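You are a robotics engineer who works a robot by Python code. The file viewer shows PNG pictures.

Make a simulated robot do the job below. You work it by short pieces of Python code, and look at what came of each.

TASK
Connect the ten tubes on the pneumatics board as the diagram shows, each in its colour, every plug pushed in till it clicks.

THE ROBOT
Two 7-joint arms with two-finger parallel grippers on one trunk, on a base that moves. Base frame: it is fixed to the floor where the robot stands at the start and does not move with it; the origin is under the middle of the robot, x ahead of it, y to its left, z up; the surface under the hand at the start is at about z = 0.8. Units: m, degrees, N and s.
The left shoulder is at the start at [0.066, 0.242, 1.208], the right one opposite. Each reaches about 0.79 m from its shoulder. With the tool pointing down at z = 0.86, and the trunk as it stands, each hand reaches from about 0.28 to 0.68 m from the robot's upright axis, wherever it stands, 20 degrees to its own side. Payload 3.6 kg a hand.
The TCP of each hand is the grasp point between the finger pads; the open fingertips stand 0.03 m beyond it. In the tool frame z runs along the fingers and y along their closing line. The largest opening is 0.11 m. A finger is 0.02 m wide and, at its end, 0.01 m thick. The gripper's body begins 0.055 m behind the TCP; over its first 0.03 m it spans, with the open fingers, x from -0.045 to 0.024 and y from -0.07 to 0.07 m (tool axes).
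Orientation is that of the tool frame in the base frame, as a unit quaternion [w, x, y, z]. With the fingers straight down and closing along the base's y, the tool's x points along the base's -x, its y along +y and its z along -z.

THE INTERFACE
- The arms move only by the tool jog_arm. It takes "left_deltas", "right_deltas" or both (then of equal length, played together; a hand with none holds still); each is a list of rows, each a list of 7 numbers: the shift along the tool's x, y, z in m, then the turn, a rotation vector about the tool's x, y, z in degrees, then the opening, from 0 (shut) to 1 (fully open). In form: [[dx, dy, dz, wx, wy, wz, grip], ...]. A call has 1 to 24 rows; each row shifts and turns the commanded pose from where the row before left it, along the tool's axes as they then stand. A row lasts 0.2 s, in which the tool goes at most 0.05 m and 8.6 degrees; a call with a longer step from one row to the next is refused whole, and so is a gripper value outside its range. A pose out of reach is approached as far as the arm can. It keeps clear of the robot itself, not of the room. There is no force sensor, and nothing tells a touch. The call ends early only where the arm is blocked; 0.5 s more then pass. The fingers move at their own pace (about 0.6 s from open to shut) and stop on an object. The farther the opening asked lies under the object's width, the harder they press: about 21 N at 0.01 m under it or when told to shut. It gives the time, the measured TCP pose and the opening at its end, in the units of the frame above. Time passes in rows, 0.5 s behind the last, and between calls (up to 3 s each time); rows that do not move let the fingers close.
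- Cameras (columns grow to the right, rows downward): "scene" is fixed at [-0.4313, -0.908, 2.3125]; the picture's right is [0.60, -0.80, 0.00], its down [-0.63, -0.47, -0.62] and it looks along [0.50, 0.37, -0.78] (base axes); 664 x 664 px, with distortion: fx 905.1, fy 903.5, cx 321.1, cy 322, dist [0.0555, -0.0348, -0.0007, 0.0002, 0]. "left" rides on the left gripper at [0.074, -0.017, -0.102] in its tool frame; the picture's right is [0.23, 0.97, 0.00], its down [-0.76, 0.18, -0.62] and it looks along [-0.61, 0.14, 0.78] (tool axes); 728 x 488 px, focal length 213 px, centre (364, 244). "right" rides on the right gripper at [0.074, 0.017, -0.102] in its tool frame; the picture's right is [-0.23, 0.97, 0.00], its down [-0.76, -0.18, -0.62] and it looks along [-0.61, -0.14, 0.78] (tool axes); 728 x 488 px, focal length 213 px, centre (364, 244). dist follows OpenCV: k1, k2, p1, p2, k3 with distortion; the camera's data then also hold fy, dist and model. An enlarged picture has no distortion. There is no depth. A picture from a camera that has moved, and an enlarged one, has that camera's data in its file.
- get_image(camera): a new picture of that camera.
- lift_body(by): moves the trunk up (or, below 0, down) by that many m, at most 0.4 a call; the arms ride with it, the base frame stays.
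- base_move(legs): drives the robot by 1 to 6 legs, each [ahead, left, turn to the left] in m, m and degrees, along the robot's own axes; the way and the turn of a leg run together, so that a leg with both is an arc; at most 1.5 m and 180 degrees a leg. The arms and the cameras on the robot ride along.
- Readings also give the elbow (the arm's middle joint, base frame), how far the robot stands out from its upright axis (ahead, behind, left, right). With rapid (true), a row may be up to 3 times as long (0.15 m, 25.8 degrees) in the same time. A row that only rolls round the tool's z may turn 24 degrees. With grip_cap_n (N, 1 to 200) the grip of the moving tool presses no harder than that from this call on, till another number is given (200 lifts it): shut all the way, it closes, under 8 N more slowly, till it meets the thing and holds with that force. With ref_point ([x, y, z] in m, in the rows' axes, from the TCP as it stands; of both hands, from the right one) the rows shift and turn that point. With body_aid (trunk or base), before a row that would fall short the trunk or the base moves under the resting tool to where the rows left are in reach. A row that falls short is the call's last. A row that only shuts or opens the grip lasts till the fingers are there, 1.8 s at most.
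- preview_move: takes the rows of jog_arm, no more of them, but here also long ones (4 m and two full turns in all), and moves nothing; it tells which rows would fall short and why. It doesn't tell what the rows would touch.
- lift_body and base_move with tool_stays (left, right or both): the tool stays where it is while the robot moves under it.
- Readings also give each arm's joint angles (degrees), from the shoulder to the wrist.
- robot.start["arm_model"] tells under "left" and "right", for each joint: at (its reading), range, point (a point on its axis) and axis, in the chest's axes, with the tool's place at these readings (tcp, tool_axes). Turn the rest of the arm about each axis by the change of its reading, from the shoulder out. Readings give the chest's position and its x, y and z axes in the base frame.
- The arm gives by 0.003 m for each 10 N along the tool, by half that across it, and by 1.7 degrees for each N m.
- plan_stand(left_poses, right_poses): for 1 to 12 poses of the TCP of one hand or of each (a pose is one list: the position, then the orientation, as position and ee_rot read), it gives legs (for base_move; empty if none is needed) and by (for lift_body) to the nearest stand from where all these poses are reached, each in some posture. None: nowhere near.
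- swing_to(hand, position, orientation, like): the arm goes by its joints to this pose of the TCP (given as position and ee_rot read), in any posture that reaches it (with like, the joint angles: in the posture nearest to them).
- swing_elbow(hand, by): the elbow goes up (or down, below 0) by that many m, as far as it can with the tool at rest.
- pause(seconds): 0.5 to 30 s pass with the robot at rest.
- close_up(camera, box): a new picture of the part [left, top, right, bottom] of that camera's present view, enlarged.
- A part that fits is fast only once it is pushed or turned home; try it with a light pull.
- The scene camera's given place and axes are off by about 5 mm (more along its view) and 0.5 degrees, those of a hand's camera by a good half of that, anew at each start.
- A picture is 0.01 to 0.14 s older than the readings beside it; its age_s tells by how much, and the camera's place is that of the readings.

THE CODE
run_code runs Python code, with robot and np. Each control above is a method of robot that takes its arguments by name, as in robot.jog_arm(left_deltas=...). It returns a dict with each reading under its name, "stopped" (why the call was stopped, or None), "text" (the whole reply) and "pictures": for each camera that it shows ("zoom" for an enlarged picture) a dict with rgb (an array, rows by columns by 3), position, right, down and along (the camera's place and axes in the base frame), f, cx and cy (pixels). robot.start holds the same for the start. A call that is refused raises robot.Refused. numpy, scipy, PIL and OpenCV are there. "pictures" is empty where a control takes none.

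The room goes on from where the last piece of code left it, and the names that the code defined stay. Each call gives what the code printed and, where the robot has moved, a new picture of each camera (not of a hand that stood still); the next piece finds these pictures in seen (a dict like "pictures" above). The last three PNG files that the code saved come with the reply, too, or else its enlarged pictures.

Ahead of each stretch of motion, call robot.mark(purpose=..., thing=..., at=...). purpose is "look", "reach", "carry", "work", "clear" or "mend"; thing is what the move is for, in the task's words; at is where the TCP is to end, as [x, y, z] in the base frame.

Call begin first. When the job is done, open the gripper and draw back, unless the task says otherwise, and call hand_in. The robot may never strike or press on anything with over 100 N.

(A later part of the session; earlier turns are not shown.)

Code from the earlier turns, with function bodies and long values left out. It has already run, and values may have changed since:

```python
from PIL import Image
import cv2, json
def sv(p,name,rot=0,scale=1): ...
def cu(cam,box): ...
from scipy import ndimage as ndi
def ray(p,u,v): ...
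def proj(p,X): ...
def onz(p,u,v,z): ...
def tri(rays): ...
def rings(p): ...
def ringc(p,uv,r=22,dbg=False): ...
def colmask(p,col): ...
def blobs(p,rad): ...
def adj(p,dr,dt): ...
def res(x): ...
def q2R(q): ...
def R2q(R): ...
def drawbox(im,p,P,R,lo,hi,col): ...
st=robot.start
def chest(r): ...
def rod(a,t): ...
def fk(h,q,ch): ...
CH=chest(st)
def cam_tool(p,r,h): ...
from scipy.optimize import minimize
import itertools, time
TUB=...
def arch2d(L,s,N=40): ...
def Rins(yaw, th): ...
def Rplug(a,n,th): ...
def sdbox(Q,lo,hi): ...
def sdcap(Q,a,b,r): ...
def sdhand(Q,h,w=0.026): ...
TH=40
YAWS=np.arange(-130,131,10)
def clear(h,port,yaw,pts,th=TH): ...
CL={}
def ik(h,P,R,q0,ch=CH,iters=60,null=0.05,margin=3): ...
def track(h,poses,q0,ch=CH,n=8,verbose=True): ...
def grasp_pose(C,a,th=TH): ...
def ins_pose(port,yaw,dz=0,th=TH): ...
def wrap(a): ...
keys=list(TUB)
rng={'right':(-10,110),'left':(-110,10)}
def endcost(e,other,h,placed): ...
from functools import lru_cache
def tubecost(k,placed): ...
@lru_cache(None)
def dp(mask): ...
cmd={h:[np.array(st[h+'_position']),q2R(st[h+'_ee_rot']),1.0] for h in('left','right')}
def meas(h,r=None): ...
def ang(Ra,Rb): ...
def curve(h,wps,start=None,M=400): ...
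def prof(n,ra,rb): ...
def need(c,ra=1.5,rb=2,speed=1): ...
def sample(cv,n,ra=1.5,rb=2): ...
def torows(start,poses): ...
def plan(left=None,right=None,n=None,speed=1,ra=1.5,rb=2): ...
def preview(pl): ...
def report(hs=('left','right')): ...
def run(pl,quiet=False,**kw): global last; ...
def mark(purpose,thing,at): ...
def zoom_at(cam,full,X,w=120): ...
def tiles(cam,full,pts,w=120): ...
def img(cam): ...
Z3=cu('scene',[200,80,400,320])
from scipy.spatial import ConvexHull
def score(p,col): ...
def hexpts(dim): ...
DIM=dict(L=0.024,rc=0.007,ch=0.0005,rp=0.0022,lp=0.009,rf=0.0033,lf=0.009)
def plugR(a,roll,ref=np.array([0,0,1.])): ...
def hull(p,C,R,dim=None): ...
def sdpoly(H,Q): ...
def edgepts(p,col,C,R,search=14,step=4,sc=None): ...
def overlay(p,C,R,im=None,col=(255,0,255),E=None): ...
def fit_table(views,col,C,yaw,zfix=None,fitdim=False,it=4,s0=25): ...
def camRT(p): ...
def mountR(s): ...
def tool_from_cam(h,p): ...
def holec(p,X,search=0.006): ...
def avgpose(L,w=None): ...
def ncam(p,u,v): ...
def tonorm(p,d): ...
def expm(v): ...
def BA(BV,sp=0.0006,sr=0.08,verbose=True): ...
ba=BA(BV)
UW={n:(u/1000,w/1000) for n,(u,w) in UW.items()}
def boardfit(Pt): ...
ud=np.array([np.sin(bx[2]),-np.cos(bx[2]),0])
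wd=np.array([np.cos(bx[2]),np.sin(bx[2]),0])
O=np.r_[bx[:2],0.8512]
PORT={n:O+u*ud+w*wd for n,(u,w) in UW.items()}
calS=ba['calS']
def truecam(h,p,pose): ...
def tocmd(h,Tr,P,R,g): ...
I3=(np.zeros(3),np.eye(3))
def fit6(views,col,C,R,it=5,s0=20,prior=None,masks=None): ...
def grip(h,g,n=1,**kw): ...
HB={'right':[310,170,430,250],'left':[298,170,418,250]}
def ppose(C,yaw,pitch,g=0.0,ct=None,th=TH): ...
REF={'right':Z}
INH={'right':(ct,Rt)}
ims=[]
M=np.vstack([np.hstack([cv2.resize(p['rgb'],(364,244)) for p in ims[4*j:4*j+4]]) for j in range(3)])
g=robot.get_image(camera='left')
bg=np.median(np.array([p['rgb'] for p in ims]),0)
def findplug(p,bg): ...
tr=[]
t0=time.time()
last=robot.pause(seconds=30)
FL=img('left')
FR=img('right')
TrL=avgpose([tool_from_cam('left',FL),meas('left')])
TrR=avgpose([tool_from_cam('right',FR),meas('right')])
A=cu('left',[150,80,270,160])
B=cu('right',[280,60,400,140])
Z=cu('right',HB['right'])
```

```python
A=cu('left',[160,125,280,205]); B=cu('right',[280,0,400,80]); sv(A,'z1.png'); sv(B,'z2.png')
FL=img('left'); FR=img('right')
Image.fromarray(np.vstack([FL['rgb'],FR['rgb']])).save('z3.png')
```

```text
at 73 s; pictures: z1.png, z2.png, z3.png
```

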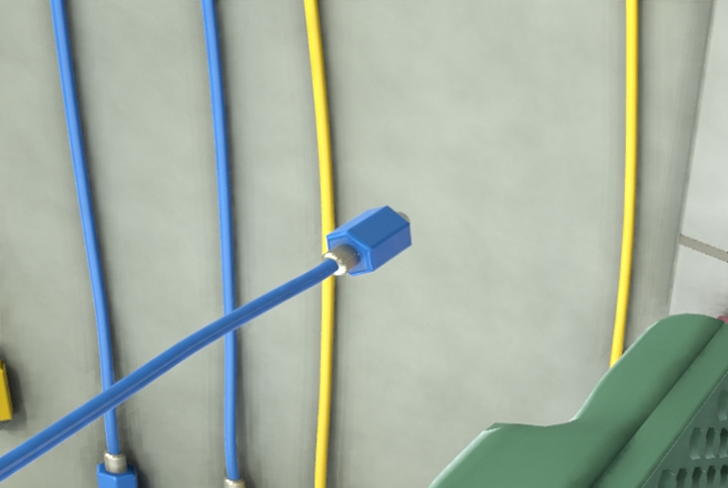

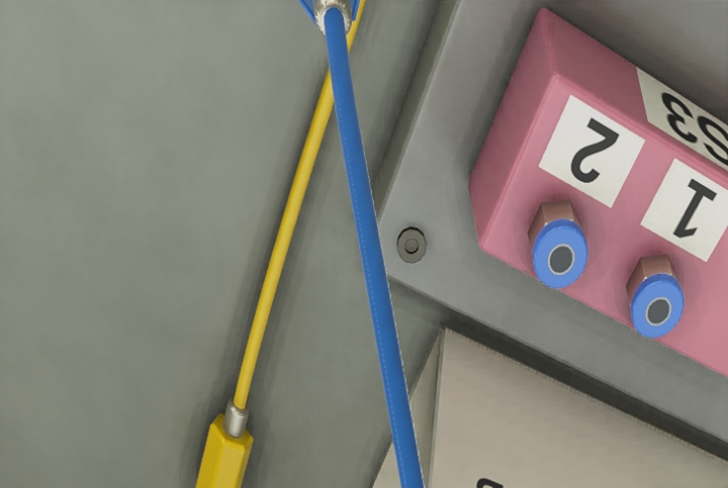

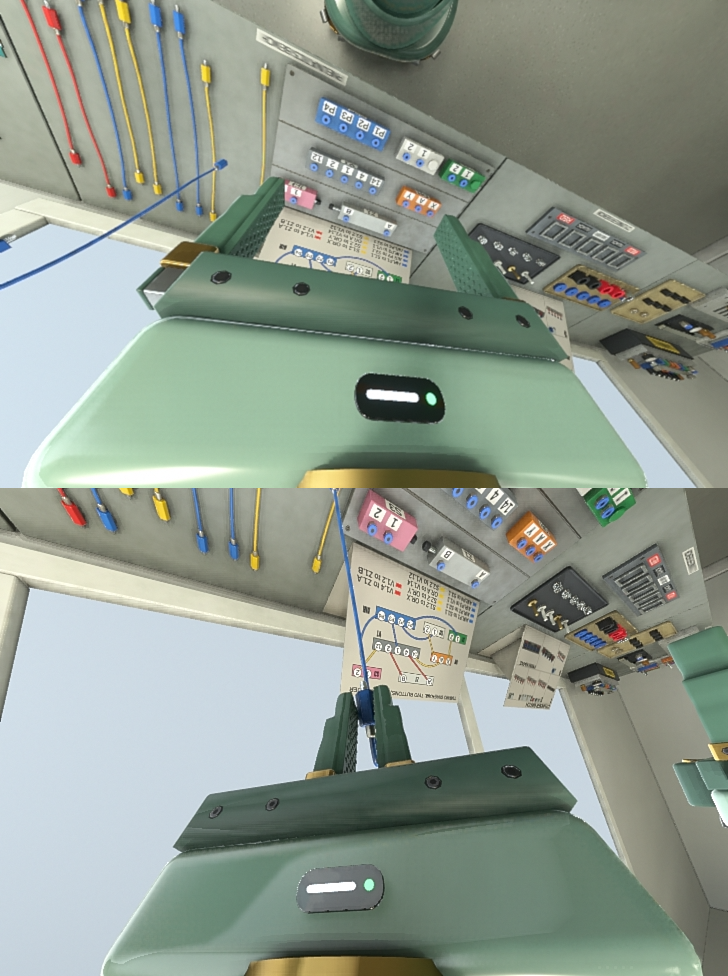

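```python
At=truecam('left',A,TrL); Bt=truecam('right',B,TrR)
Xf,e=tri([ray(At,332,263),ray(Bt,334,16)]); print('ferrule top',Xf,e)
best=None
for roll in np.radians([0,15,30,45]):
    c_,R_,inf=fit6([At],'b',Xf-[0,0,0.0214],plugR([0,0,-1],roll,np.array([1.,0,0])),prior=(0.002,10))
    if best is None or inf['inl']>best[2]['inl']: best=(c_,R_,inf)
Ch,Rh,inf=best; print(Ch,Rh[:,2],inf['med'],inf['inl'])
C1=TrR[0]+TrR[1]@INH['right'][0]; print('held',C1,'offset',Ch-C1,np.linalg.norm((Ch-C1)[:2]),np.degrees(np.arctan2(*(Ch-C1)[1::-1])))
print('roll heading',np.degrees(np.arctan2(Rh[1,0],Rh[0,0]))%60)
# tube curve from the left camera, on the hanging plane
hd=np.array([np.cos(np.radians(30)),np.sin(np.radians(30)),0]); nn=np.cross([0,0,1],hd); FLt=truecam('left',FL,TrL)
for uv in [(215,168),(200,177),(160,201),(100,236),(50,264),(2,286)]:
    o,d=ray(FLt,*uv); X=o+d*((C1-o)@nn)/(d@nn); print(uv,((X-C1)@hd).round(4),(X-C1)[2].round(4))
# sheet corners
FRt=truecam('right',FR,TrR); sS=adj(Z3,*calS)
for nm,a_,b_ in (('TL',(458,213),(197,12)),('TR',(342,203),(584,273)),('BL',(480,115),(81,341))):
    X,e=tri([ray(FRt,*a_),ray(sS,*b_)]); print(nm,X,(X-O)@np.array([ud,wd]).T,e)
X=onz(FRt,353,54,0.802); print('BR',X,(X-O)@np.array([ud,wd]).T)
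```

```text
ferrule top [ 0.4707 -0.285   0.9341] [np.float64(0.00047714511118918465), np.float64(0.0004771451111895044)]
[ 0.471  -0.2855  0.9109] [-0.0039 -0.0123 -0.9999] 0.23752121735580545 1.0
held [ 0.4392 -0.3     1.2117] offset [ 0.0318  0.0145 -0.3008] 0.03494088540927243 24.467698927055118
roll heading 57.23218492407969
(215, 168) 0.0341 -0.2753
(200, 177) 0.0335 -0.2301
(160, 201) 0.0324 -0.142
(100, 236) 0.0307 -0.0607
(50, 264) 0.029 -0.0174
(2, 286) 0.0252 0.0103
TL [0.8247 0.1896 1.057 ] [-0.258   0.4102] [np.float64(0.0017133476540831091), np.float64(0.0017133476540832908)]
TR [ 0.7633 -0.2218  1.0503] [0.1579 0.4176] [np.float64(0.0008446236050927945), np.float64(0.0008446236050930479)]
BL [0.6681 0.2028 0.8116] [-0.2451  0.2536] [np.float64(0.0018049756003020788), np.float64(0.0018049756003022453)]
BR [ 0.6059 -0.2054  0.802 ] [0.1677 0.2596]
at 73 s; pictures: none, as the robot has not moved
```

```python
CTL=np.array([0.0019,0,0.025])
def est(h,p=None):
    p=p or img(h); return avgpose([tool_from_cam(h,p),meas(h)])
print('left true-cmd',(TrL[0]-cmd['left'][0])*1e3)
yawL=-63; hL=np.array([np.cos(np.radians(yawL)),np.sin(np.radians(yawL)),0])
G=ppose(Ch,yawL,90,0.36,CTL); G0=ppose(Ch-0.06*hL+[0,0,0.025],yawL,90,0.36,CTL)
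W=[tocmd('left',TrL,*G0),tocmd('left',TrL,*G)]
pl=plan(left=W,speed=0.9,rb=4); preview(pl)
mark('reach','blue tube, hanging plug',G[0])
r=run(pl)
FL=img('left'); TrL=est('left',FL)
Z=cu('left',[298,160,418,240]); Zh=truecam('left',Z,I3)
ct,Rt,inf=fit6([Zh],'b',TrL[1].T@(Ch-TrL[0]),TrL[1].T@Rh,prior=(0.004,3)); print(ct,CTL,Rt[:,2],np.degrees(np.arctan2(Rt[0,2],Rt[2,2])),inf['med'],inf['inl'],inf['sd']); print(Rt)
Image.fromarray(overlay(Zh,ct,Rt)).save('z1.png')
```

```text
left true-cmd [0.8529 0.1116 1.3404]
17 rows; every row is in reach
t 76.5 rows 17
left P [ 0.4643 -0.2727  0.9311] meas-cmd mm [ 0.7  -0.05  1.09] rot [-0.04  0.29  0.07] w 0.0392 q [ 78 -19 -93  61  72 -54  39]
[0.0016 0.0043 0.0272] [0.0019 0.     0.025 ] [ 0.8053 -0.1761  0.5661] 54.89640011907544 0.7536954747773477 0.5952380952380952 [0.0004 0.0002 0.0006 0.0285 0.0216 0.1325]
[[ 0.2142 -0.5528  0.8053]
 [ 0.9768  0.122  -0.1761]
 [-0.001   0.8244  0.5661]]
at 76 s; pictures: scene, left, z1.png
```

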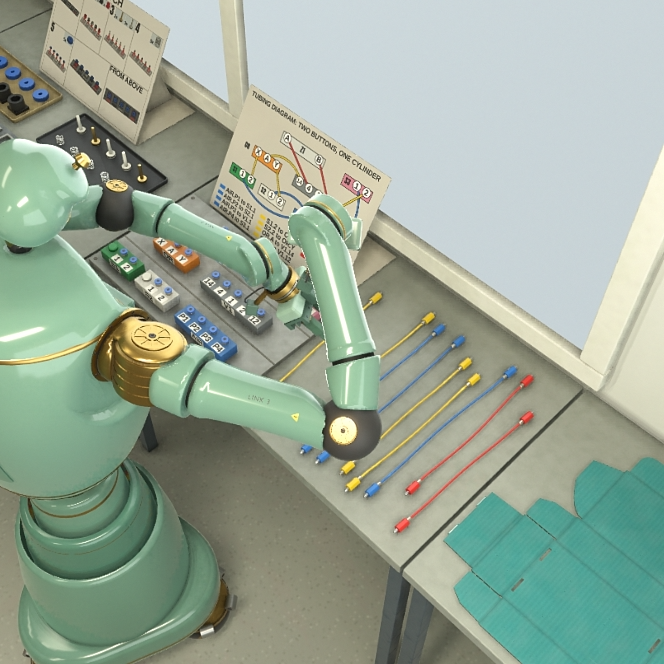

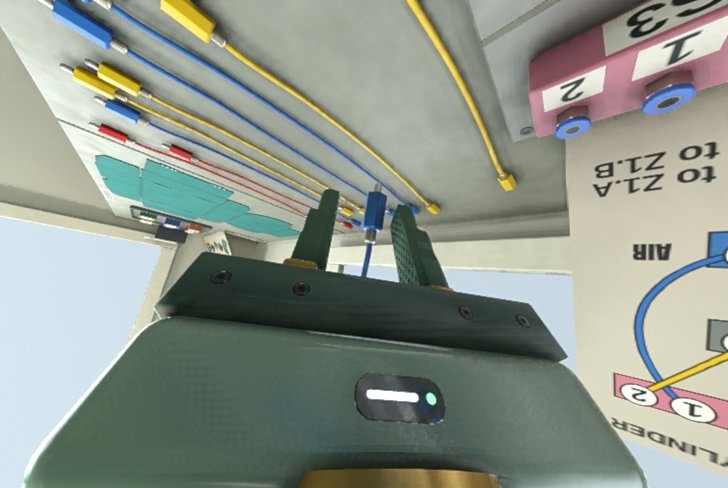

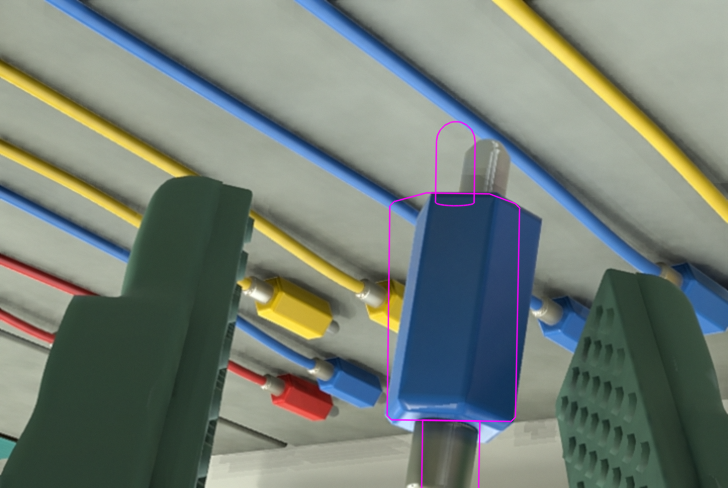

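```python
def fitmulti(views,col,C,R,shifts=((0,0,0),),rolls=(0,20,40),**kw):
    best=None
    for s in shifts:
        for ro in rolls:
            try: o=fit6(views,col,np.array(C)+s,R@rod([0,0,1],np.radians(ro)),**kw)
            except Exception as ex: continue
            q=o[2]['inl']*o[2]['n']
            if best is None or q>best[0]: best=(q,o)
    return best[1]
HB['left']=[305,160,425,240]
def desc(ct,Rt):
    a=Rt[:,2]; n=np.cross([0,1,0],a); n/=np.linalg.norm(n); y=np.cross(a,n)
    return 'c %s theta %.1f side %.1f roll %.1f'%((ct*1e3).round(2),np.degrees(np.arctan2(a[0],a[2])),np.degrees(np.arcsin(a[1])),np.degrees(np.arctan2(Rt[:,0]@n,Rt[:,0]@y))%60)
for i in range(3):
    Z=cu('left',HB['left']); Zh=truecam('left',Z,I3)
    ct,Rt,inf=fitmulti([Zh],'b',CTL+[0,0.005,0],TrL[1].T@Rh,prior=(0.006,2),s0=14); print(desc(ct,Rt),inf['med'],inf['inl'],inf['n'])
Image.fromarray(overlay(Zh,ct,Rt)).save('z1.png')
print('world',TrL[0]+TrL[1]@ct,Ch); report(); print(last['chest position'])
FR=img('right'); sv(FR,'z2.png'); print(est('right',FR)[0],TrR[0])
```

```text
c [ 2.53  5.16 24.44] theta 39.2 side 0.7 roll 28.8 0.21183419014485455 0.9521276595744681 188
c [ 2.52  5.17 24.46] theta 39.3 side 0.7 roll 28.8 0.20100486812412943 0.9521276595744681 188
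c [ 2.5   5.17 24.49] theta 39.2 side 0.7 roll 28.7 0.19527473726538452 0.9572192513368984 187
world [ 0.4748 -0.283   0.9118] [ 0.471  -0.2855  0.9109]
left P [ 0.4643 -0.2727  0.9311] meas-cmd mm [ 0.7  -0.05  1.09] rot [-0.04  0.29  0.07] w 0.0392 q [ 78 -19 -93  61  72 -54  39]
right P [ 0.4209 -0.3119  1.2285] meas-cmd mm [-0.53 -1.18 -0.06] rot [ 0.11 -0.14 -0.38] w 0.0139 q [  80   78  -34  126  130 -103   51]
[0.0458, -0.0018, 1.2125]
[ 0.4209 -0.3108  1.2292] [ 0.4208 -0.3108  1.2293]
at 76 s; pictures: z1.png, z2.png
```

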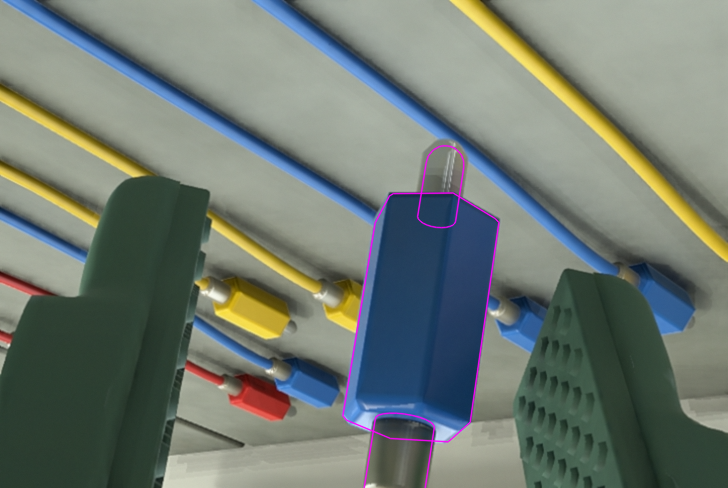

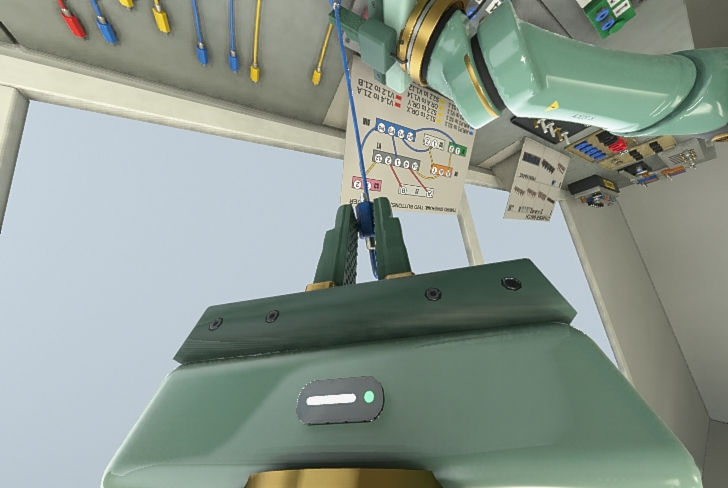

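```python
DIM.update(rp=0.0025,lp=0.010,rf=0.0036)
P_,R_,_=cmd['left']
r=run({'left':[(P_+R_@[0,0.003,0],R_,0.22),(P_+R_@[0,0.003,0],R_,0.0)]})
HB['left']=[300,165,420,245]
Z=cu('left',HB['left']); Zh=truecam('left',Z,I3); REF['left']=Z
def greenmask(p):
    im=np.asarray(p['rgb']).astype(float); R,G,B=im[...,0],im[...,1],im[...,2]
    return ndi.gaussian_filter(((G-R)/(G+10)>0.17)&((G-B)/(G+10)>0.02),0).astype(bool)
def inhand_mask(h,p,C,R):
    gm=ndi.binary_dilation(ndi.binary_opening(greenmask(p),iterations=1),iterations=6)
    uc=proj(p,C); ax=proj(p,C+0.01*R[:,2])-uc; ax/=np.linalg.norm(ax); side=np.array([-ax[1],ax[0]])*(1 if h=='right' else -1)
    t=np.linspace(0,6.28,16); F=proj(p,np.vstack([np.c_[np.cos(t)*.0045,np.sin(t)*.0045,np.full(16,z)] for z in(-.0115,-.024)])@R.T+C); F=F[ConvexHull(F).vertices]
    def m(E):
        i=np.clip(np.round(E).astype(int),0,[p['rgb'].shape[1]-1,p['rgb'].shape[0]-1])
        return ~((gm[i[:,1],i[:,0]]&((E-uc)@side>0))|(sdpoly(F,E)<0))
    return m
def inhand(h,col,C,R,rolls=(0,),Z=None,th_sig=2.0):
    Z=Z or cu(h,HB[h]); Zh=truecam(h,Z,I3)
    ct,Rt,inf=fitmulti([Zh],col,C,R,rolls=rolls,prior=(0.003,th_sig),s0=12,masks=[inhand_mask(h,Zh,C,R)])
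    print(h,desc(ct,Rt),'med %.2f inl %.2f n %d'%(inf['med'],inf['inl'],inf['n']),'sd',(inf['sd'][:3]*1e3).round(2),np.degrees(inf['sd'][3:]).round(1))
    return ct,Rt,overlay(Zh,ct,Rt,E=inf['E'][0]),Z
c_=ct.copy(); c_[1]=0
ctl,Rtl,im1,_=inhand('left','b',c_,Rt,Z=Z)
ctr,Rtr,im2,_=inhand('right','b',*INH['right'])
Image.fromarray(np.vstack([im1,im2])).save('z1.png')
```

```text
t 77.9 rows 2
left P [ 0.4663 -0.2712  0.934 ] meas-cmd mm [0.03 0.09 3.99] rot [-0.04  0.29  0.07] w 0.0119 q [ 78 -18 -93  61  72 -54  39]
left c [ 3.27 -0.26 23.89] theta 40.9 side 1.3 roll 31.9 med 0.54 inl 0.66 n 128 sd [0.41 0.15 0.96] [1.2 0.5 0.9]
right c [-9.52 -1.26 36.73] theta 39.5 side -0.5 roll 1.1 med 0.24 inl 0.90 n 100 sd [0.37 0.13 0.73] [1.3 0.3 1. ]
at 78 s; pictures: scene, left, z1.png
```

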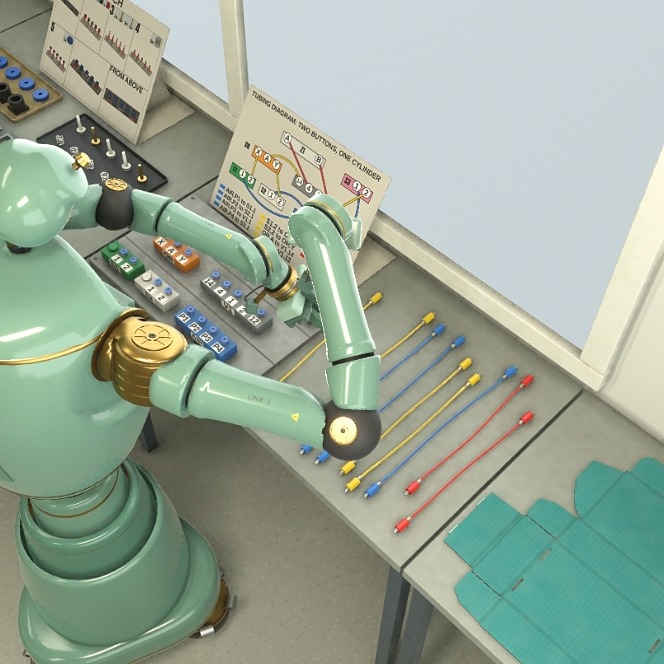

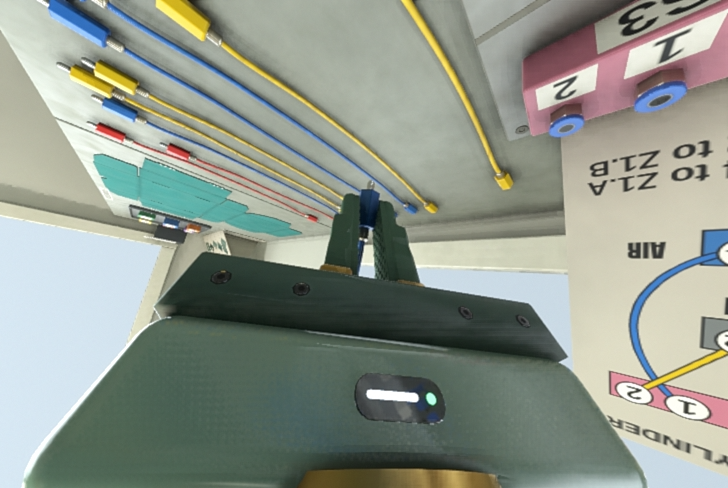

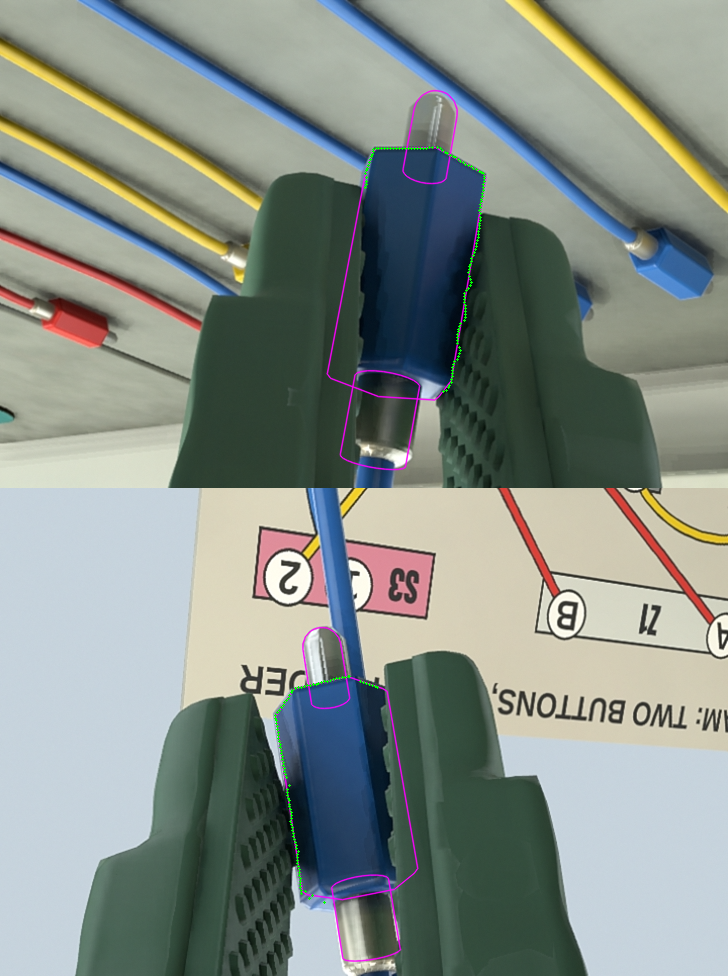

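```python
INH['left']=(np.array([0.0026,0.0,0.0244]),Rt.copy()); INH['right']=(np.array([-0.0052,0.0001,0.0276]),INH['right'][1])
OFF={'left':np.array([0.8,0.1,1.2])*1e-3,'right':np.array([-0.6,-0.2,0.])*1e-3}   # true minus commanded
def pp(h,C,yaw,pitch=90,g=0.0):
    ct,Rt=INH[h]; th=np.degrees(np.arctan2(Rt[0,2],Rt[2,2])); P,R,g=ppose(C,yaw,pitch,g,ct,th); return (P-OFF[h],R,g)
WR=[pp('right',[0.385,-0.24,1.08],35),pp('right',[0.36,-0.15,0.95],40)]
WL=[pp('left',[0.50,-0.26,0.93],-66),pp('left',[0.545,-0.205,0.935],-70)]
pl=plan(left=WL,right=WR,speed=0.7,ra=3,rb=4); preview(pl)
mark('carry','blue tube',WR[-1][0])
r=run(pl)
sv(cu('scene',[200,200,380,380]),'z1.png')
```

```text
14 rows; right hand would fall short: row 6, 7, 8, 9, 10, 11, 12, 13 (row 6: joint 4 at its end (1 is at the shoulder); short by 0.027 m and 1.0 degrees; the last pose is in reach with the trunk moved by 0.05 m; with body_aid the robot looks for a place from which the rows are in reach)
t 79.5 rows 14
left P [ 0.4995 -0.2429  0.9505] meas-cmd mm [-40.11 -50.41  -3.85] rot [ 0.06 -0.07  3.6 ] w 0.0119 q [ 80 -14 -89  60  81 -56  25]
right P [ 0.3788 -0.2716  1.1354] meas-cmd mm [  34.86 -107.69  167.73] rot [-0.15  0.14 -6.73] w 0.0139 q [ 64  90 -39 144 110 -75  45]
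at 80 s; pictures: scene, right, left, z1.png
```

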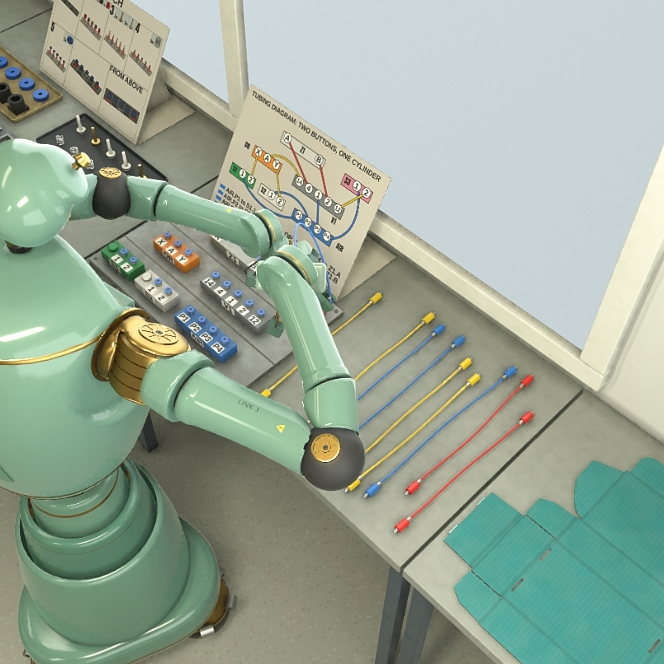

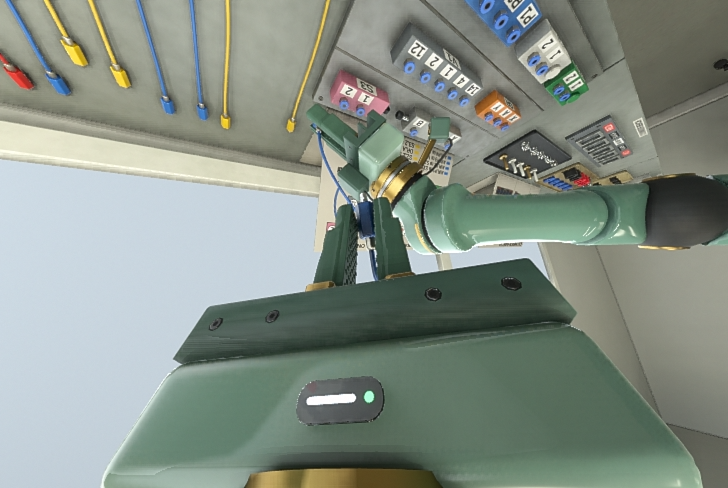

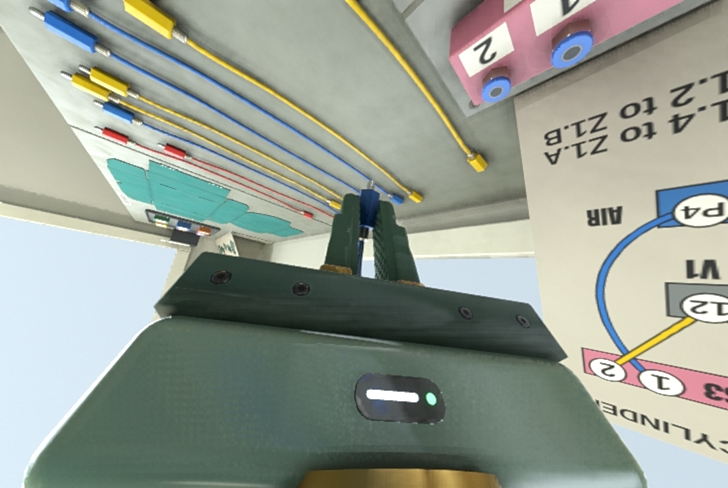

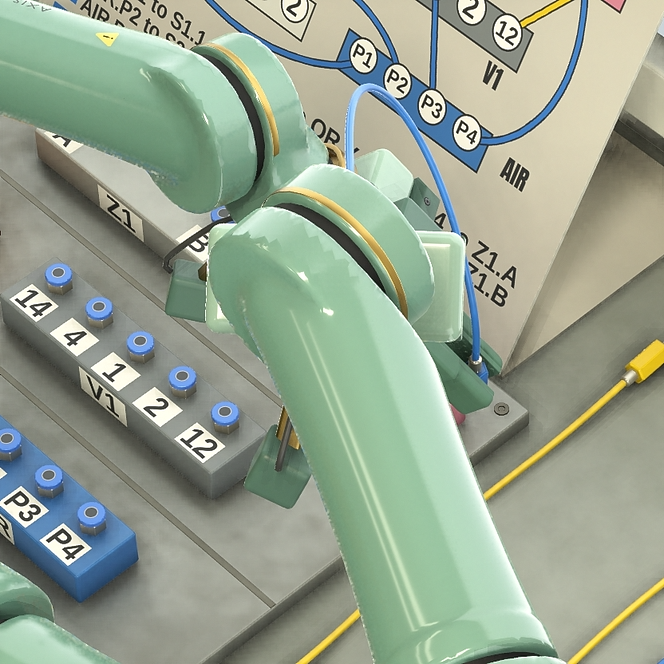

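```python
print(r['text'])
for h in('left','right'):
    P,R=meas(h); print(h,[ (round(np.linalg.norm(p[0]-P)*1e3,1),round(ang(p[1],R),2)) for p in pl[h][3:8]])
print(robot.preview_move(right_deltas=[[0,0,0,0,0,0,0]])['text'])
FR=img('right'); FL=img('left'); TrR=est('right',FR); TrL=est('left',FL); print(TrR[0],TrL[0])
SA=cu('scene',[250,205,360,315]); sv(SA,'z1.png'); RA=cu('right',[290,105,410,225]); sv(RA,'z2.png')
```

```text
time_s: 79.5
left_position: [0.4995, -0.2429, 0.9505]
left_ee_rot: [0.281, 0.516, 0.788, -0.183]
left_width: 0.0119
left_joint angles: [80.3, -14.5, -88.8, 59.6, 81.2, -55.6, 25.4]
left_elbow: [0.3472, 0.1358, 1.1247]
right_position: [0.3788, -0.2716, 1.1354]
right_ee_rot: [0.329, -0.269, 0.9, 0.098]
right_width: 0.0139
right_joint angles: [64.3, 90.1, -38.7, 143.9, 110.4, -74.8, 45.0]
right_elbow: [0.0918, -0.5559, 1.2201]
right hand out of reach, approached as far as the arm can: row 6 (row 6: joint 4 at its end (1 is at the shoulder); short by 0.025 m and 1.0 degrees)
left joints allow a turn about the tool's z of: [200.0, -150.0]
right joints allow a turn about the tool's z of: [120.0, -210.0]
trunk travel left (down, up): [-0.323, 0.44]
robot x, y, heading: [0.0018, -0.0016, -0.2]
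stands out: [0.544, 0.27, 0.306, 0.619]
chest position: [0.0457, -0.0019, 1.2125]
chest axes: [[0.9921, 0.0, -0.1256], [0.0001, 1.0, 0.0003], [0.1256, -0.0003, 0.9921]]
left [(np.float64(21.9), np.float64(1.43)), (np.float64(11.2), np.float64(0.66)), (np.float64(0.7), np.float64(0.12)), (np.float64(10.5), np.float64(0.78)), (np.float64(21.3), np.float64(1.44))]
right [(np.float64(35.3), np.float64(0.85)), (np.float64(5.5), np.float64(0.17)), (np.float64(24.4), np.float64(1.11)), (np.float64(54.2), np.float64(2.08)), (np.float64(83.9), np.float64(3.05))]
every row is in reach
[ 0.3784 -0.2712  1.136 ] [ 0.4991 -0.2433  0.9515]
at 80 s; pictures: scene, z1.png, z2.png
```

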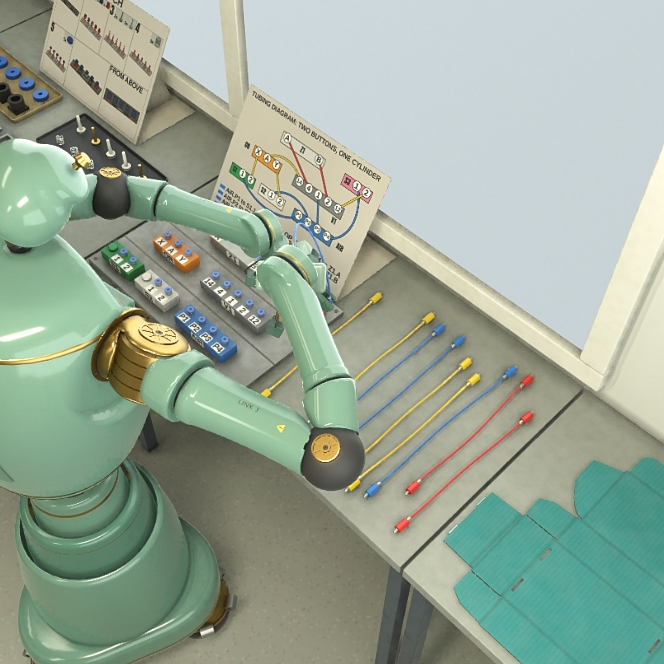

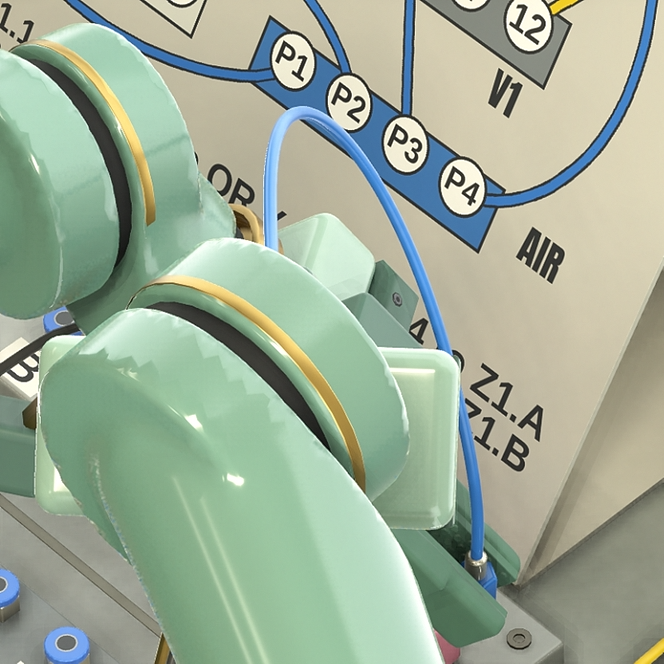

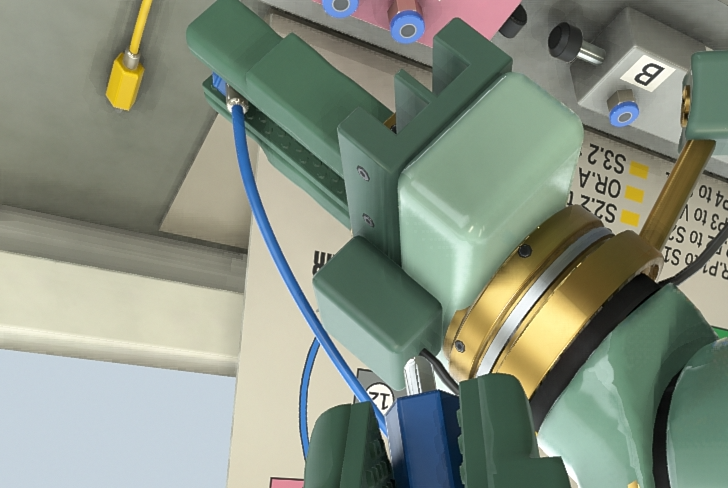

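```python
cmd['left']=list(pl['left'][5]); P_,R_=TrR; cmd['right']=[P_-OFF['right'],meas('right')[1],0.0]
def ptrans(T,v):
    for a,b in zip(T,T[1:]):
        v=v-(a+b)*(v@b)/(1+a@b)
    return v
def rodsolve(A_,ta,B_,tb,L,gs,T0=None,ma=None,mb=None,tw0=0.,N=30,gj=0.75,side=None):
    """clamped rod from A (tangent ta) to B (tangent tb); gs=weight per length over EI"""
    ds=L/N; D=B_-A_
    if T0 is None:
        hdir=np.r_[D[:2],0]; hdir/=np.linalg.norm(hdir); f=np.linspace(0,np.pi,N+2)[1:-1]; T0=np.outer(np.cos(f),[0,0,1])+np.outer(np.sin(f),hdir)
        if side is not None: T0=T0+0.3*np.outer(np.sin(2*f),side)
    w=np.ones(N+1); w[0]=w[-1]=2; zw=(N-np.arange(N)-0.5)*ds*ds*gs; st_={'tw':tw0}
    def E(x):
        X=x.reshape(N,3); nr=np.linalg.norm(X,axis=1)[:,None]; t=X/nr; T=np.vstack([ta,t,tb]); d=np.diff(T,axis=0)
        e=(w*(d*d).sum(1)).sum()/(2*ds); wd_=w[:,None]*d/ds; g=wd_[:-1]-wd_[1:]
        e+=zw@t[:,2]; g[:,2]+=zw
        c=t.sum(0)*ds-D; e+=1e6*c@c; g+=2e6*c*ds
        if ma is not None:
            v=ptrans(T,ma); th=np.arctan2(np.cross(v,mb)@tb,v@mb); th=tw0+(th-tw0+np.pi)%(2*np.pi)-np.pi; st_['tw']=th
            e+=gj*th*th/(2*L)
            k=np.cross(T[:-1],T[1:])/(1+(T[:-1]*T[1:]).sum(1))[:,None]
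            g+=gj*th/L*(k[:-1]+k[1:])
        g=(g-t*(g*t).sum(1)[:,None])/nr
        return e+((nr-1)**2).sum()*10,(g+20*(nr-1)*t).ravel()
    s=minimize(E,T0.ravel(),jac=True,method='L-BFGS-B',options=dict(maxiter=1500,maxcor=30,ftol=1e-12)); X=s.x.reshape(N,3); t=X/np.linalg.norm(X,axis=1)[:,None]
    return A_+np.vstack([[0,0,0],np.cumsum(t*ds,0)]),t,np.degrees(st_['tw'])
def plugw(h,Tr): return Tr[0]+Tr[1]@INH[h][0],Tr[1]@INH[h][1]
CR,RR=plugw('right',TrR); CLf,RL=plugw('left',TrL)
SAt=adj(SA,*calS); RAt=truecam('right',RA,TrR); im1=np.ascontiguousarray(SA['rgb']).copy(); im2=np.ascontiguousarray(RA['rgb']).copy()
t0=time.time()
for gs,col in((0,(255,0,0)),(1500,(255,255,0)),(4000,(255,0,255))):
    pts,t,_=rodsolve(CR-0.0214*RR[:,2],-RR[:,2],CLf-0.0214*RL[:,2],RL[:,2],0.356,gs)
    for im,p in((im1,SAt),(im2,RAt)): cv2.polylines(im,[np.round(proj(p,pts)).astype(np.int32)],False,col,1,cv2.LINE_AA)
print(time.time()-t0)
Image.fromarray(im1).save('z1.png'); Image.fromarray(im2).save('z2.png')
```

```text
0.21351361274719238
at 80 s; pictures: z1.png, z2.png
```

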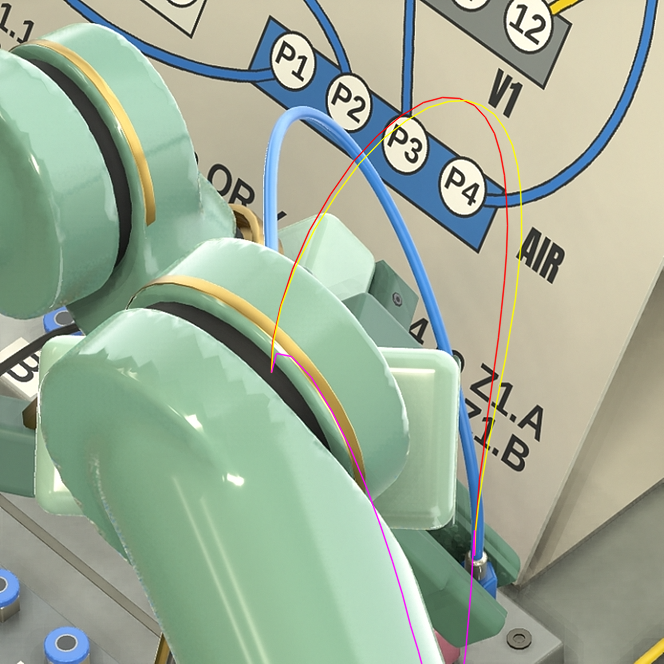

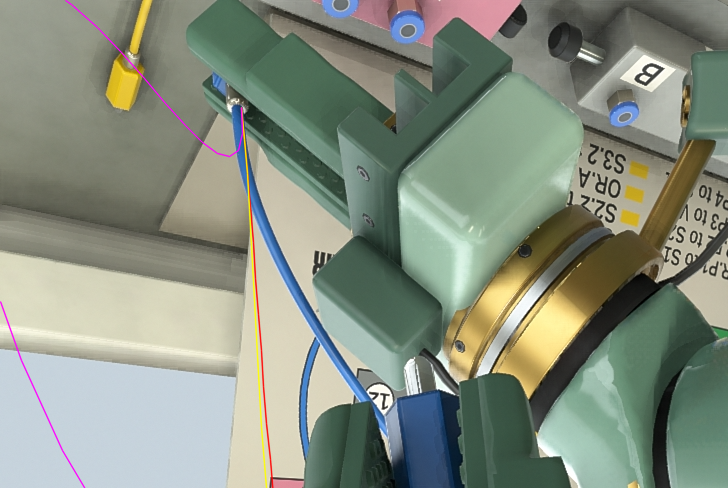

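```python
ZIN=0.0124
def tryposes(h,W):
    r=robot.preview_move(**{h+'_deltas':torows(cmd[h],W)}); return r['text']
via={'right':pp('right',[0.47,-0.2,1.0],40),'left':pp('left',[0.5,-0.05,1.0],-50)}
for h,lst in(('right',[('P4',20),('P4',50),('P4',70),('P3',0),('P3',30),('P2',-10),('P1',-10),('P1',20),('S2.2',0),('S1.2',-10),('S1.2',40),('V12',0),('V2',-10)]),('left',[('S1.1',-60),('S1.1',-20),('S2.1',-10),('P4',-20),('P3',0),('P1',0)])):
    for n,y in lst:
        print(h,n,y,tryposes(h,[via[h],pp(h,PORT[n]+[0,0,0.07],y),pp(h,PORT[n]+[0,0,ZIN],y)])[:200])
```

```text
right P4 20 right hand would fall short: row 2, 3 (row 2: joint 4 at its end (1 is at the shoulder); short by 0.094 m and 11.0 degrees; another posture of the arm reaches the last pose; with body_aid the robot lo
right P4 50 right hand would fall short: row 2 (row 2: joint 4 at its end (1 is at the shoulder); short by 0.01 m and 1.0 degrees; another posture of the arm reaches the last pose; with body_aid the robot looks f
right P4 70 every row is in reach
right P3 0 right hand would fall short: row 2, 3 (row 2: joint 4 at its end (1 is at the shoulder); short by 0.11 m and 22.0 degrees; the last pose is in reach with the trunk moved by 0.05 m; with body_aid the r
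right P3 30 right hand would fall short: row 2 (row 2: joint 4 at its end (1 is at the shoulder); short by 0.071 m and 3.0 degrees; another posture of the arm reaches the last pose; with body_aid the robot looks 
right P2 -10 right hand would fall short: row 2, 3 (row 2: the arm would meet the robot's body; short by 0.032 m and 7.0 degrees; the last pose is in reach with the trunk moved by 0.05 m; with body_aid the robot l
right P1 -10 right hand would fall short: row 2, 3 (row 2: the arm would meet the other arm; short by 0.207 m and 41.0 degrees; another posture of the arm reaches the last pose; with body_aid the robot looks for a
right P1 20 right hand would fall short: row 2, 3 (row 2: the arm would meet the other arm; short by 0.191 m and 16.0 degrees; another posture of the arm reaches the last pose; with body_aid the robot looks for a
right S2.2 0 right hand would fall short: row 2, 3 (row 2: the arm would meet the other arm; short by 0.279 m and 35.0 degrees; another posture of the arm reaches the last pose; with body_aid the robot looks for a
right S1.2 -10 right hand would fall short: row 2, 3 (row 2: the arm would meet the other arm; short by 0.398 m and 46.0 degrees; no clear posture reaches the last pose from here; it does with the base 0.071 m ahead
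right S1.2 40 right hand would fall short: row 2, 3 (row 2: the arm would meet the other arm; short by 0.379 m and 0.0 degrees; another posture of the arm reaches the last pose; with body_aid the robot looks for a 
right V12 0 right hand would fall short: row 2, 3 (row 2: the arm would meet the other arm; short by 0.096 m and 31.0 degrees; another posture of the arm reaches the last pose; with body_aid the robot looks for a
right V2 -10 right hand would fall short: row 2, 3 (row 2: the arm would meet the other arm; short by 0.133 m and 42.0 degrees; another posture of the arm reaches the last pose; with body_aid the robot looks for a
left S1.1 -60 every row is in reach
left S1.1 -20 every row is in reach
left S2.1 -10 every row is in reach
left P4 -20 every row is in reach
left P3 0 left hand would fall short: row 2 (row 2: the arm would meet the robot's body; short by 0.014 m and 4.0 degrees; another posture of the arm reaches the last pose; with body_aid the robot looks for a p
left P1 0 every row is in reach
at 80 s; pictures: scene
```

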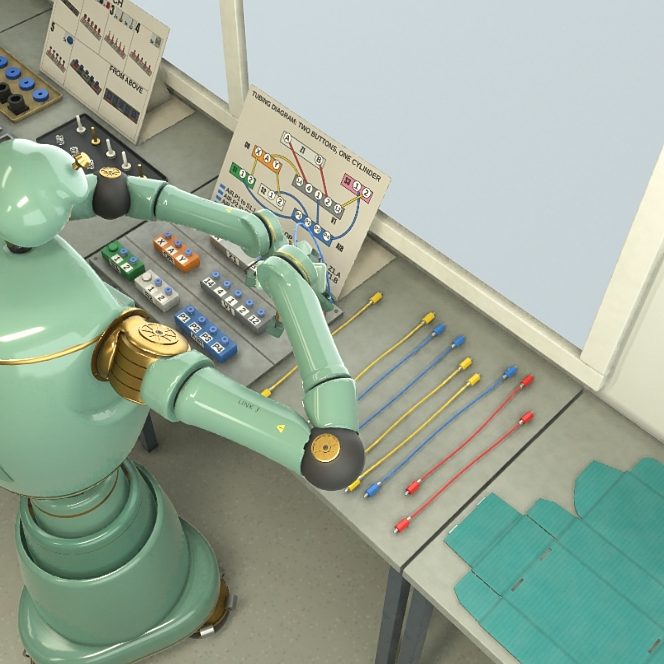

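```python
def wrist(P,R): return P-0.189*R[:,2]
for q4 in (2,15,30,45,120,135,144):
    q=np.array(st['right_joint angles']); q[3]=q4; _,_,pts,_=fk('right',q,CH); print(q4,np.linalg.norm(pts[5]-pts[1]).round(3),end='; ')
print()
NP={i:ba['Pl'][i].copy() for i in range(10)}
NY={0:-6.3,1:-1.3,2:-8.1,3:-7.7,4:-9.6,5:-9.1,6:-10.1,7:-10.9,8:-9.2,9:-12.0}
WRg=[wrist(*ppose(NP[i],NY[i],0)[:2]) for i in range(10)]
WRi=[wrist(*ppose(PORT[n]+[0,0,z],y,90)[:2]) for n,y in(('P4',30),('P3',-10),('P2',-10),('P1',-10),('V2',0),('V12',0),('S3.2',70),('S3.1',70),('ZB',90),('S1.2',50),('S2.2',50)) for z in(0.012,0.07)]
WLi=[wrist(*ppose(PORT[n]+[0,0,z],y,90)[:2]) for n,y in(('S3.1',-70),('S3.2',-70),('V12',-70),('ZA',-80),('ZB',-80),('X',-90),('S1.1',-60),('S1.1',0),('S2.1',-10)) for z in(0.012,0.07)]+[wrist(*ppose([0.45,-0.29,0.95],-60,90)[:2])]
def margins(bx,by,bt,dz):
    Rz=rod([0,0,1],np.radians(bt)); sr=Rz@[0.066,-0.242,1.208+dz]+[bx,by,0]; sl=Rz@[0.066,0.242,1.208+dz]+[bx,by,0]
    dg=np.linalg.norm(np.array(WRg)-sr,axis=1); di=np.linalg.norm(np.array(WRi)-sr,axis=1); dl=np.linalg.norm(np.array(WLi)-sl,axis=1)
    return dg.max(),di.min(),di.max(),dl.min(),dl.max()
for b in((0,0,0,0),(-.06,-.08,0,0),(-.08,-.1,0,0),(-.08,-.15,0,0),(-.06,-.12,0,-.03),(-.06,-.1,-9.5,0),(-.04,-.12,-9.5,0),(-.06,-.15,-9.5,0),(-.08,-.15,-5,0),(-.08,-.18,0,0)): print(b,np.round(margins(*b),3))
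```

```text
2 0.601; 15 0.602; 30 0.595; 45 0.577; 120 0.351; 135 0.284; 144 0.242; 
(0, 0, 0, 0) [0.613 0.22  0.546 0.241 0.558]
(-0.06, -0.08, 0, 0) [0.615 0.299 0.618 0.279 0.598]
(-0.08, -0.1, 0, 0) [0.622 0.325 0.641 0.296 0.619]
(-0.08, -0.15, 0, 0) [0.602 0.353 0.657 0.299 0.629]
(-0.06, -0.12, 0, -0.03) [0.585 0.311 0.621 0.266 0.595]
(-0.06, -0.1, -9.5, 0) [0.635 0.345 0.663 0.243 0.566]
(-0.04, -0.12, -9.5, 0) [0.611 0.34  0.65  0.228 0.552]
(-0.06, -0.15, -9.5, 0) [0.617 0.373 0.678 0.25  0.578]
(-0.08, -0.15, -5, 0) [0.618 0.371 0.678 0.281 0.611]
(-0.08, -0.18, 0, 0) [0.593 0.372 0.668 0.304 0.636]
at 80 s; pictures: none, as the robot has not moved
```

```python
def mkarch(k,gs=500):
    a,b=TUB[k]; pts,_,_=rodsolve(PORT[a]+[0,0,0.034],np.array([0,0,1.]),PORT[b]+[0,0,0.034],np.array([0,0,-1.]),0.356 if k[0]=='B' else 0.304,gs)
    return np.vstack([pts,[PORT[e]+[0,0,z] for e in (a,b) for z in (0.005,0.015,0.025)]])
ARCH={k:mkarch(k) for k in TUB}
CTH={'right':np.array([-0.0052,0,0.0276]),'left':CTL}
def clear(h,port,yaw,pts,th=TH):
    R=Rins(yaw,th); C=PORT[port]+[0,0,ZIN]; P=C-R@CTH[h]
    return sdhand((pts-P)@R,h).min()-0.0025
def buildCL():
    global CL
    CL={}
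    for k,(a,b) in TUB.items():
      for e in (a,b):
        for h in('left','right'):
          for j in TUB: CL[e,h,j]=np.array([clear(h,e,y,ARCH[j]) for y in YAWS])
buildCL()
def endvec(e,k,h,placed):
    c=np.full(len(YAWS),0.05); pen=np.zeros(len(YAWS))
    for j in placed:
        c=np.minimum(c,CL[e,h,j]); pen+=(np.maximum(0,0.022-CL[e,h,j])/0.01)**2
    pen+=(np.maximum(0,0.012-CL[e,h,k])/0.01)**2*0.5
    pen+=0.15*((np.abs(YAWS)-55)/55)**2
    lo,hi=rng[h]
    if h=='right' and e[0]=='Z': hi=90
    if h=='left' and e[0]=='Z' or h=='left' and e[:2]=='S3': lo=-90
    pen[(YAWS<lo)|(YAWS>hi)]=1e3
    return pen,c
def tubecost(k,placed,force=None):
    a,b=TUB[k]; best=None
    for l,r in ((a,b),(b,a)):
        pL_,cL=endvec(l,k,'left',placed); pR_,cR=endvec(r,k,'right',placed)
        d=PORT[l]-PORT[r]; pa=np.degrees(np.arctan2(d[1],d[0])); pa=(pa+90)%360-90
        for D in ((90,150) if force is None else (93,)):
            tw=YAWS[:,None]+YAWS[None,:]-2*pa+D
            c=pL_[:,None]+pR_[None,:]+(np.maximum(0,np.abs(tw)-50)/90)**2+max(0,(UW[l][0]-UW[r][0])-0.02)*30+(0.1 if D==150 else 0)
            c=c+(np.maximum(0,60-(YAWS[None,:]-YAWS[:,None]))/30)**2
            if force and r in('P4','P3'): c=c+1e3*(YAWS[None,:]<60)
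            i,j=np.unravel_index(c.argmin(),c.shape)
            if best is None or c[i,j]<best[0]: best=(c[i,j],l,YAWS[i],cL[i],r,YAWS[j],cR[j],D,tw[i,j])
    return best
def solveorder(done=(),first=None,top=1):
    @lru_cache(None)
    def dp(mask):
        if mask==1023: return 0,()
        placed=[keys[i] for i in range(10) if mask>>i&1]; best=None
        for i in range(10):
            if not mask>>i&1:
                if mask==m0 and first and keys[i]!=first: continue
                t=tubecost(keys[i],placed,force=(True if mask==0 else None)); c,s=dp(mask|1<<i)
                if best is None or c+t[0]<best[0]: best=(c+t[0],((keys[i],t),)+s)
        return best
    m0=sum(1<<keys.index(k) for k in done)
    c,s=dp(m0); print('total %.2f'%c)
    for k,t in s: print('  %s %.2f  L %s %d cl %.3f   R %s %d cl %.3f  D %d twist %d'%(k,*t))
for f in('B4','B3'): solveorder(first=f)
```

```text
total 59.48
  B4 4.30  L S3.1 -90 cl 0.050   R P4 60 cl 0.050  D 93 twist 95
  B3 5.30  L V1 -70 cl 0.050   R P3 -10 cl 0.010  D 90 twist -12
  R2 5.45  L ZB -60 cl 0.037   R V2 80 cl 0.010  D 90 twist 54
  Y3 4.17  L ORA -60 cl 0.050   R V14 0 cl 0.031  D 150 twist -71
  Y4 11.21  L S3.2 0 cl 0.008   R V12 60 cl 0.022  D 90 twist 230
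  R1 6.77  L ZA -80 cl 0.020   R V4 -10 cl 0.010  D 150 twist -23
  Y2 6.32  L Y 0 cl 0.010   R S2.2 50 cl 0.021  D 90 twist 100
  B2 5.96  L S2.1 -80 cl 0.017   R P2 -10 cl 0.010  D 150 twist -101
  Y1 4.04  L X -90 cl 0.021   R S1.2 -10 cl 0.046  D 90 twist 0
  B1 5.96  L S1.1 -80 cl 0.017   R P1 -10 cl 0.010  D 150 twist -101
total 57.93
  B3 3.89  L V1 -70 cl 0.050   R P3 60 cl 0.050  D 93 twist 60
  R2 3.87  L ZB -50 cl 0.030   R V2 50 cl 0.023  D 90 twist 34
  B4 5.74  L P4 0 cl 0.010   R S3.1 110 cl 0.050  D 150 twist -67
  Y3 4.17  L ORA -60 cl 0.050   R V14 0 cl 0.031  D 150 twist -71
  Y4 11.21  L S3.2 0 cl 0.008   R V12 60 cl 0.022  D 90 twist 230
  R1 6.77  L ZA -80 cl 0.020   R V4 -10 cl 0.010  D 150 twist -23
  Y2 6.32  L Y 0 cl 0.010   R S2.2 50 cl 0.021  D 90 twist 100
  B2 5.96  L S2.1 -80 cl 0.017   R P2 -10 cl 0.010  D 150 twist -101
  Y1 4.04  L X -90 cl 0.021   R S1.2 -10 cl 0.046  D 90 twist 0
  B1 5.96  L S1.1 -80 cl 0.017   R P1 -10 cl 0.010  D 150 twist -101
at 80 s; pictures: none, as the robot has not moved
```

```python
def buildCL():
    global CL
    CL={}
    for k,(a,b) in TUB.items():
      for e in (a,b):
        for h in('left','right'):
          for j in TUB:
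            pts=ARCH[j]
            if j==k: pts=pts[np.linalg.norm(pts-PORT[e],axis=1)>0.07]
            CL[e,h,j]=np.array([clear(h,e,y,pts) for y in YAWS])
buildCL()
for f in('B4','B3'): solveorder(first=f)
```

```text
total 22.24
  B4 0.49  L S3.1 -90 cl 0.050   R P4 60 cl 0.050  D 93 twist 95
  B3 1.43  L V1 -70 cl 0.050   R P3 -10 cl 0.010  D 90 twist -12
  R2 1.59  L ZB -60 cl 0.037   R V2 80 cl 0.010  D 90 twist 54
  Y4 7.46  L S3.2 0 cl 0.008   R V12 60 cl 0.022  D 90 twist 230
  Y3 0.31  L ORA -60 cl 0.050   R V14 0 cl 0.031  D 150 twist -71
  R1 2.90  L ZA -80 cl 0.020   R V4 -10 cl 0.010  D 150 twist -23
  Y2 3.69  L Y -20 cl 0.004   R S2.2 40 cl 0.033  D 90 twist 70
  B2 2.10  L S2.1 -80 cl 0.017   R P2 -10 cl 0.010  D 150 twist -101
  Y1 0.18  L X -90 cl 0.021   R S1.2 -10 cl 0.046  D 90 twist 0
  B1 2.10  L S1.1 -80 cl 0.017   R P1 -10 cl 0.010  D 150 twist -101
total 20.64
  B3 0.03  L V1 -70 cl 0.050   R P3 60 cl 0.050  D 93 twist 60
  R2 0.00  L ZB -60 cl 0.037   R V2 50 cl 0.023  D 90 twist 24
  B4 1.88  L P4 0 cl 0.010   R S3.1 110 cl 0.050  D 150 twist -67
  Y4 7.46  L S3.2 0 cl 0.008   R V12 60 cl 0.022  D 90 twist 230
  Y3 0.31  L ORA -60 cl 0.050   R V14 0 cl 0.031  D 150 twist -71
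  R1 2.90  L ZA -80 cl 0.020   R V4 -10 cl 0.010  D 150 twist -23
  Y2 3.69  L Y -20 cl 0.004   R S2.2 40 cl 0.033  D 90 twist 70
  B2 2.10  L S2.1 -80 cl 0.017   R P2 -10 cl 0.010  D 150 twist -101
  Y1 0.18  L X -90 cl 0.021   R S1.2 -10 cl 0.046  D 90 twist 0
  B1 2.10  L S1.1 -80 cl 0.017   R P1 -10 cl 0.010  D 150 twist -101
at 80 s; pictures: none, as the robot has not moved
```

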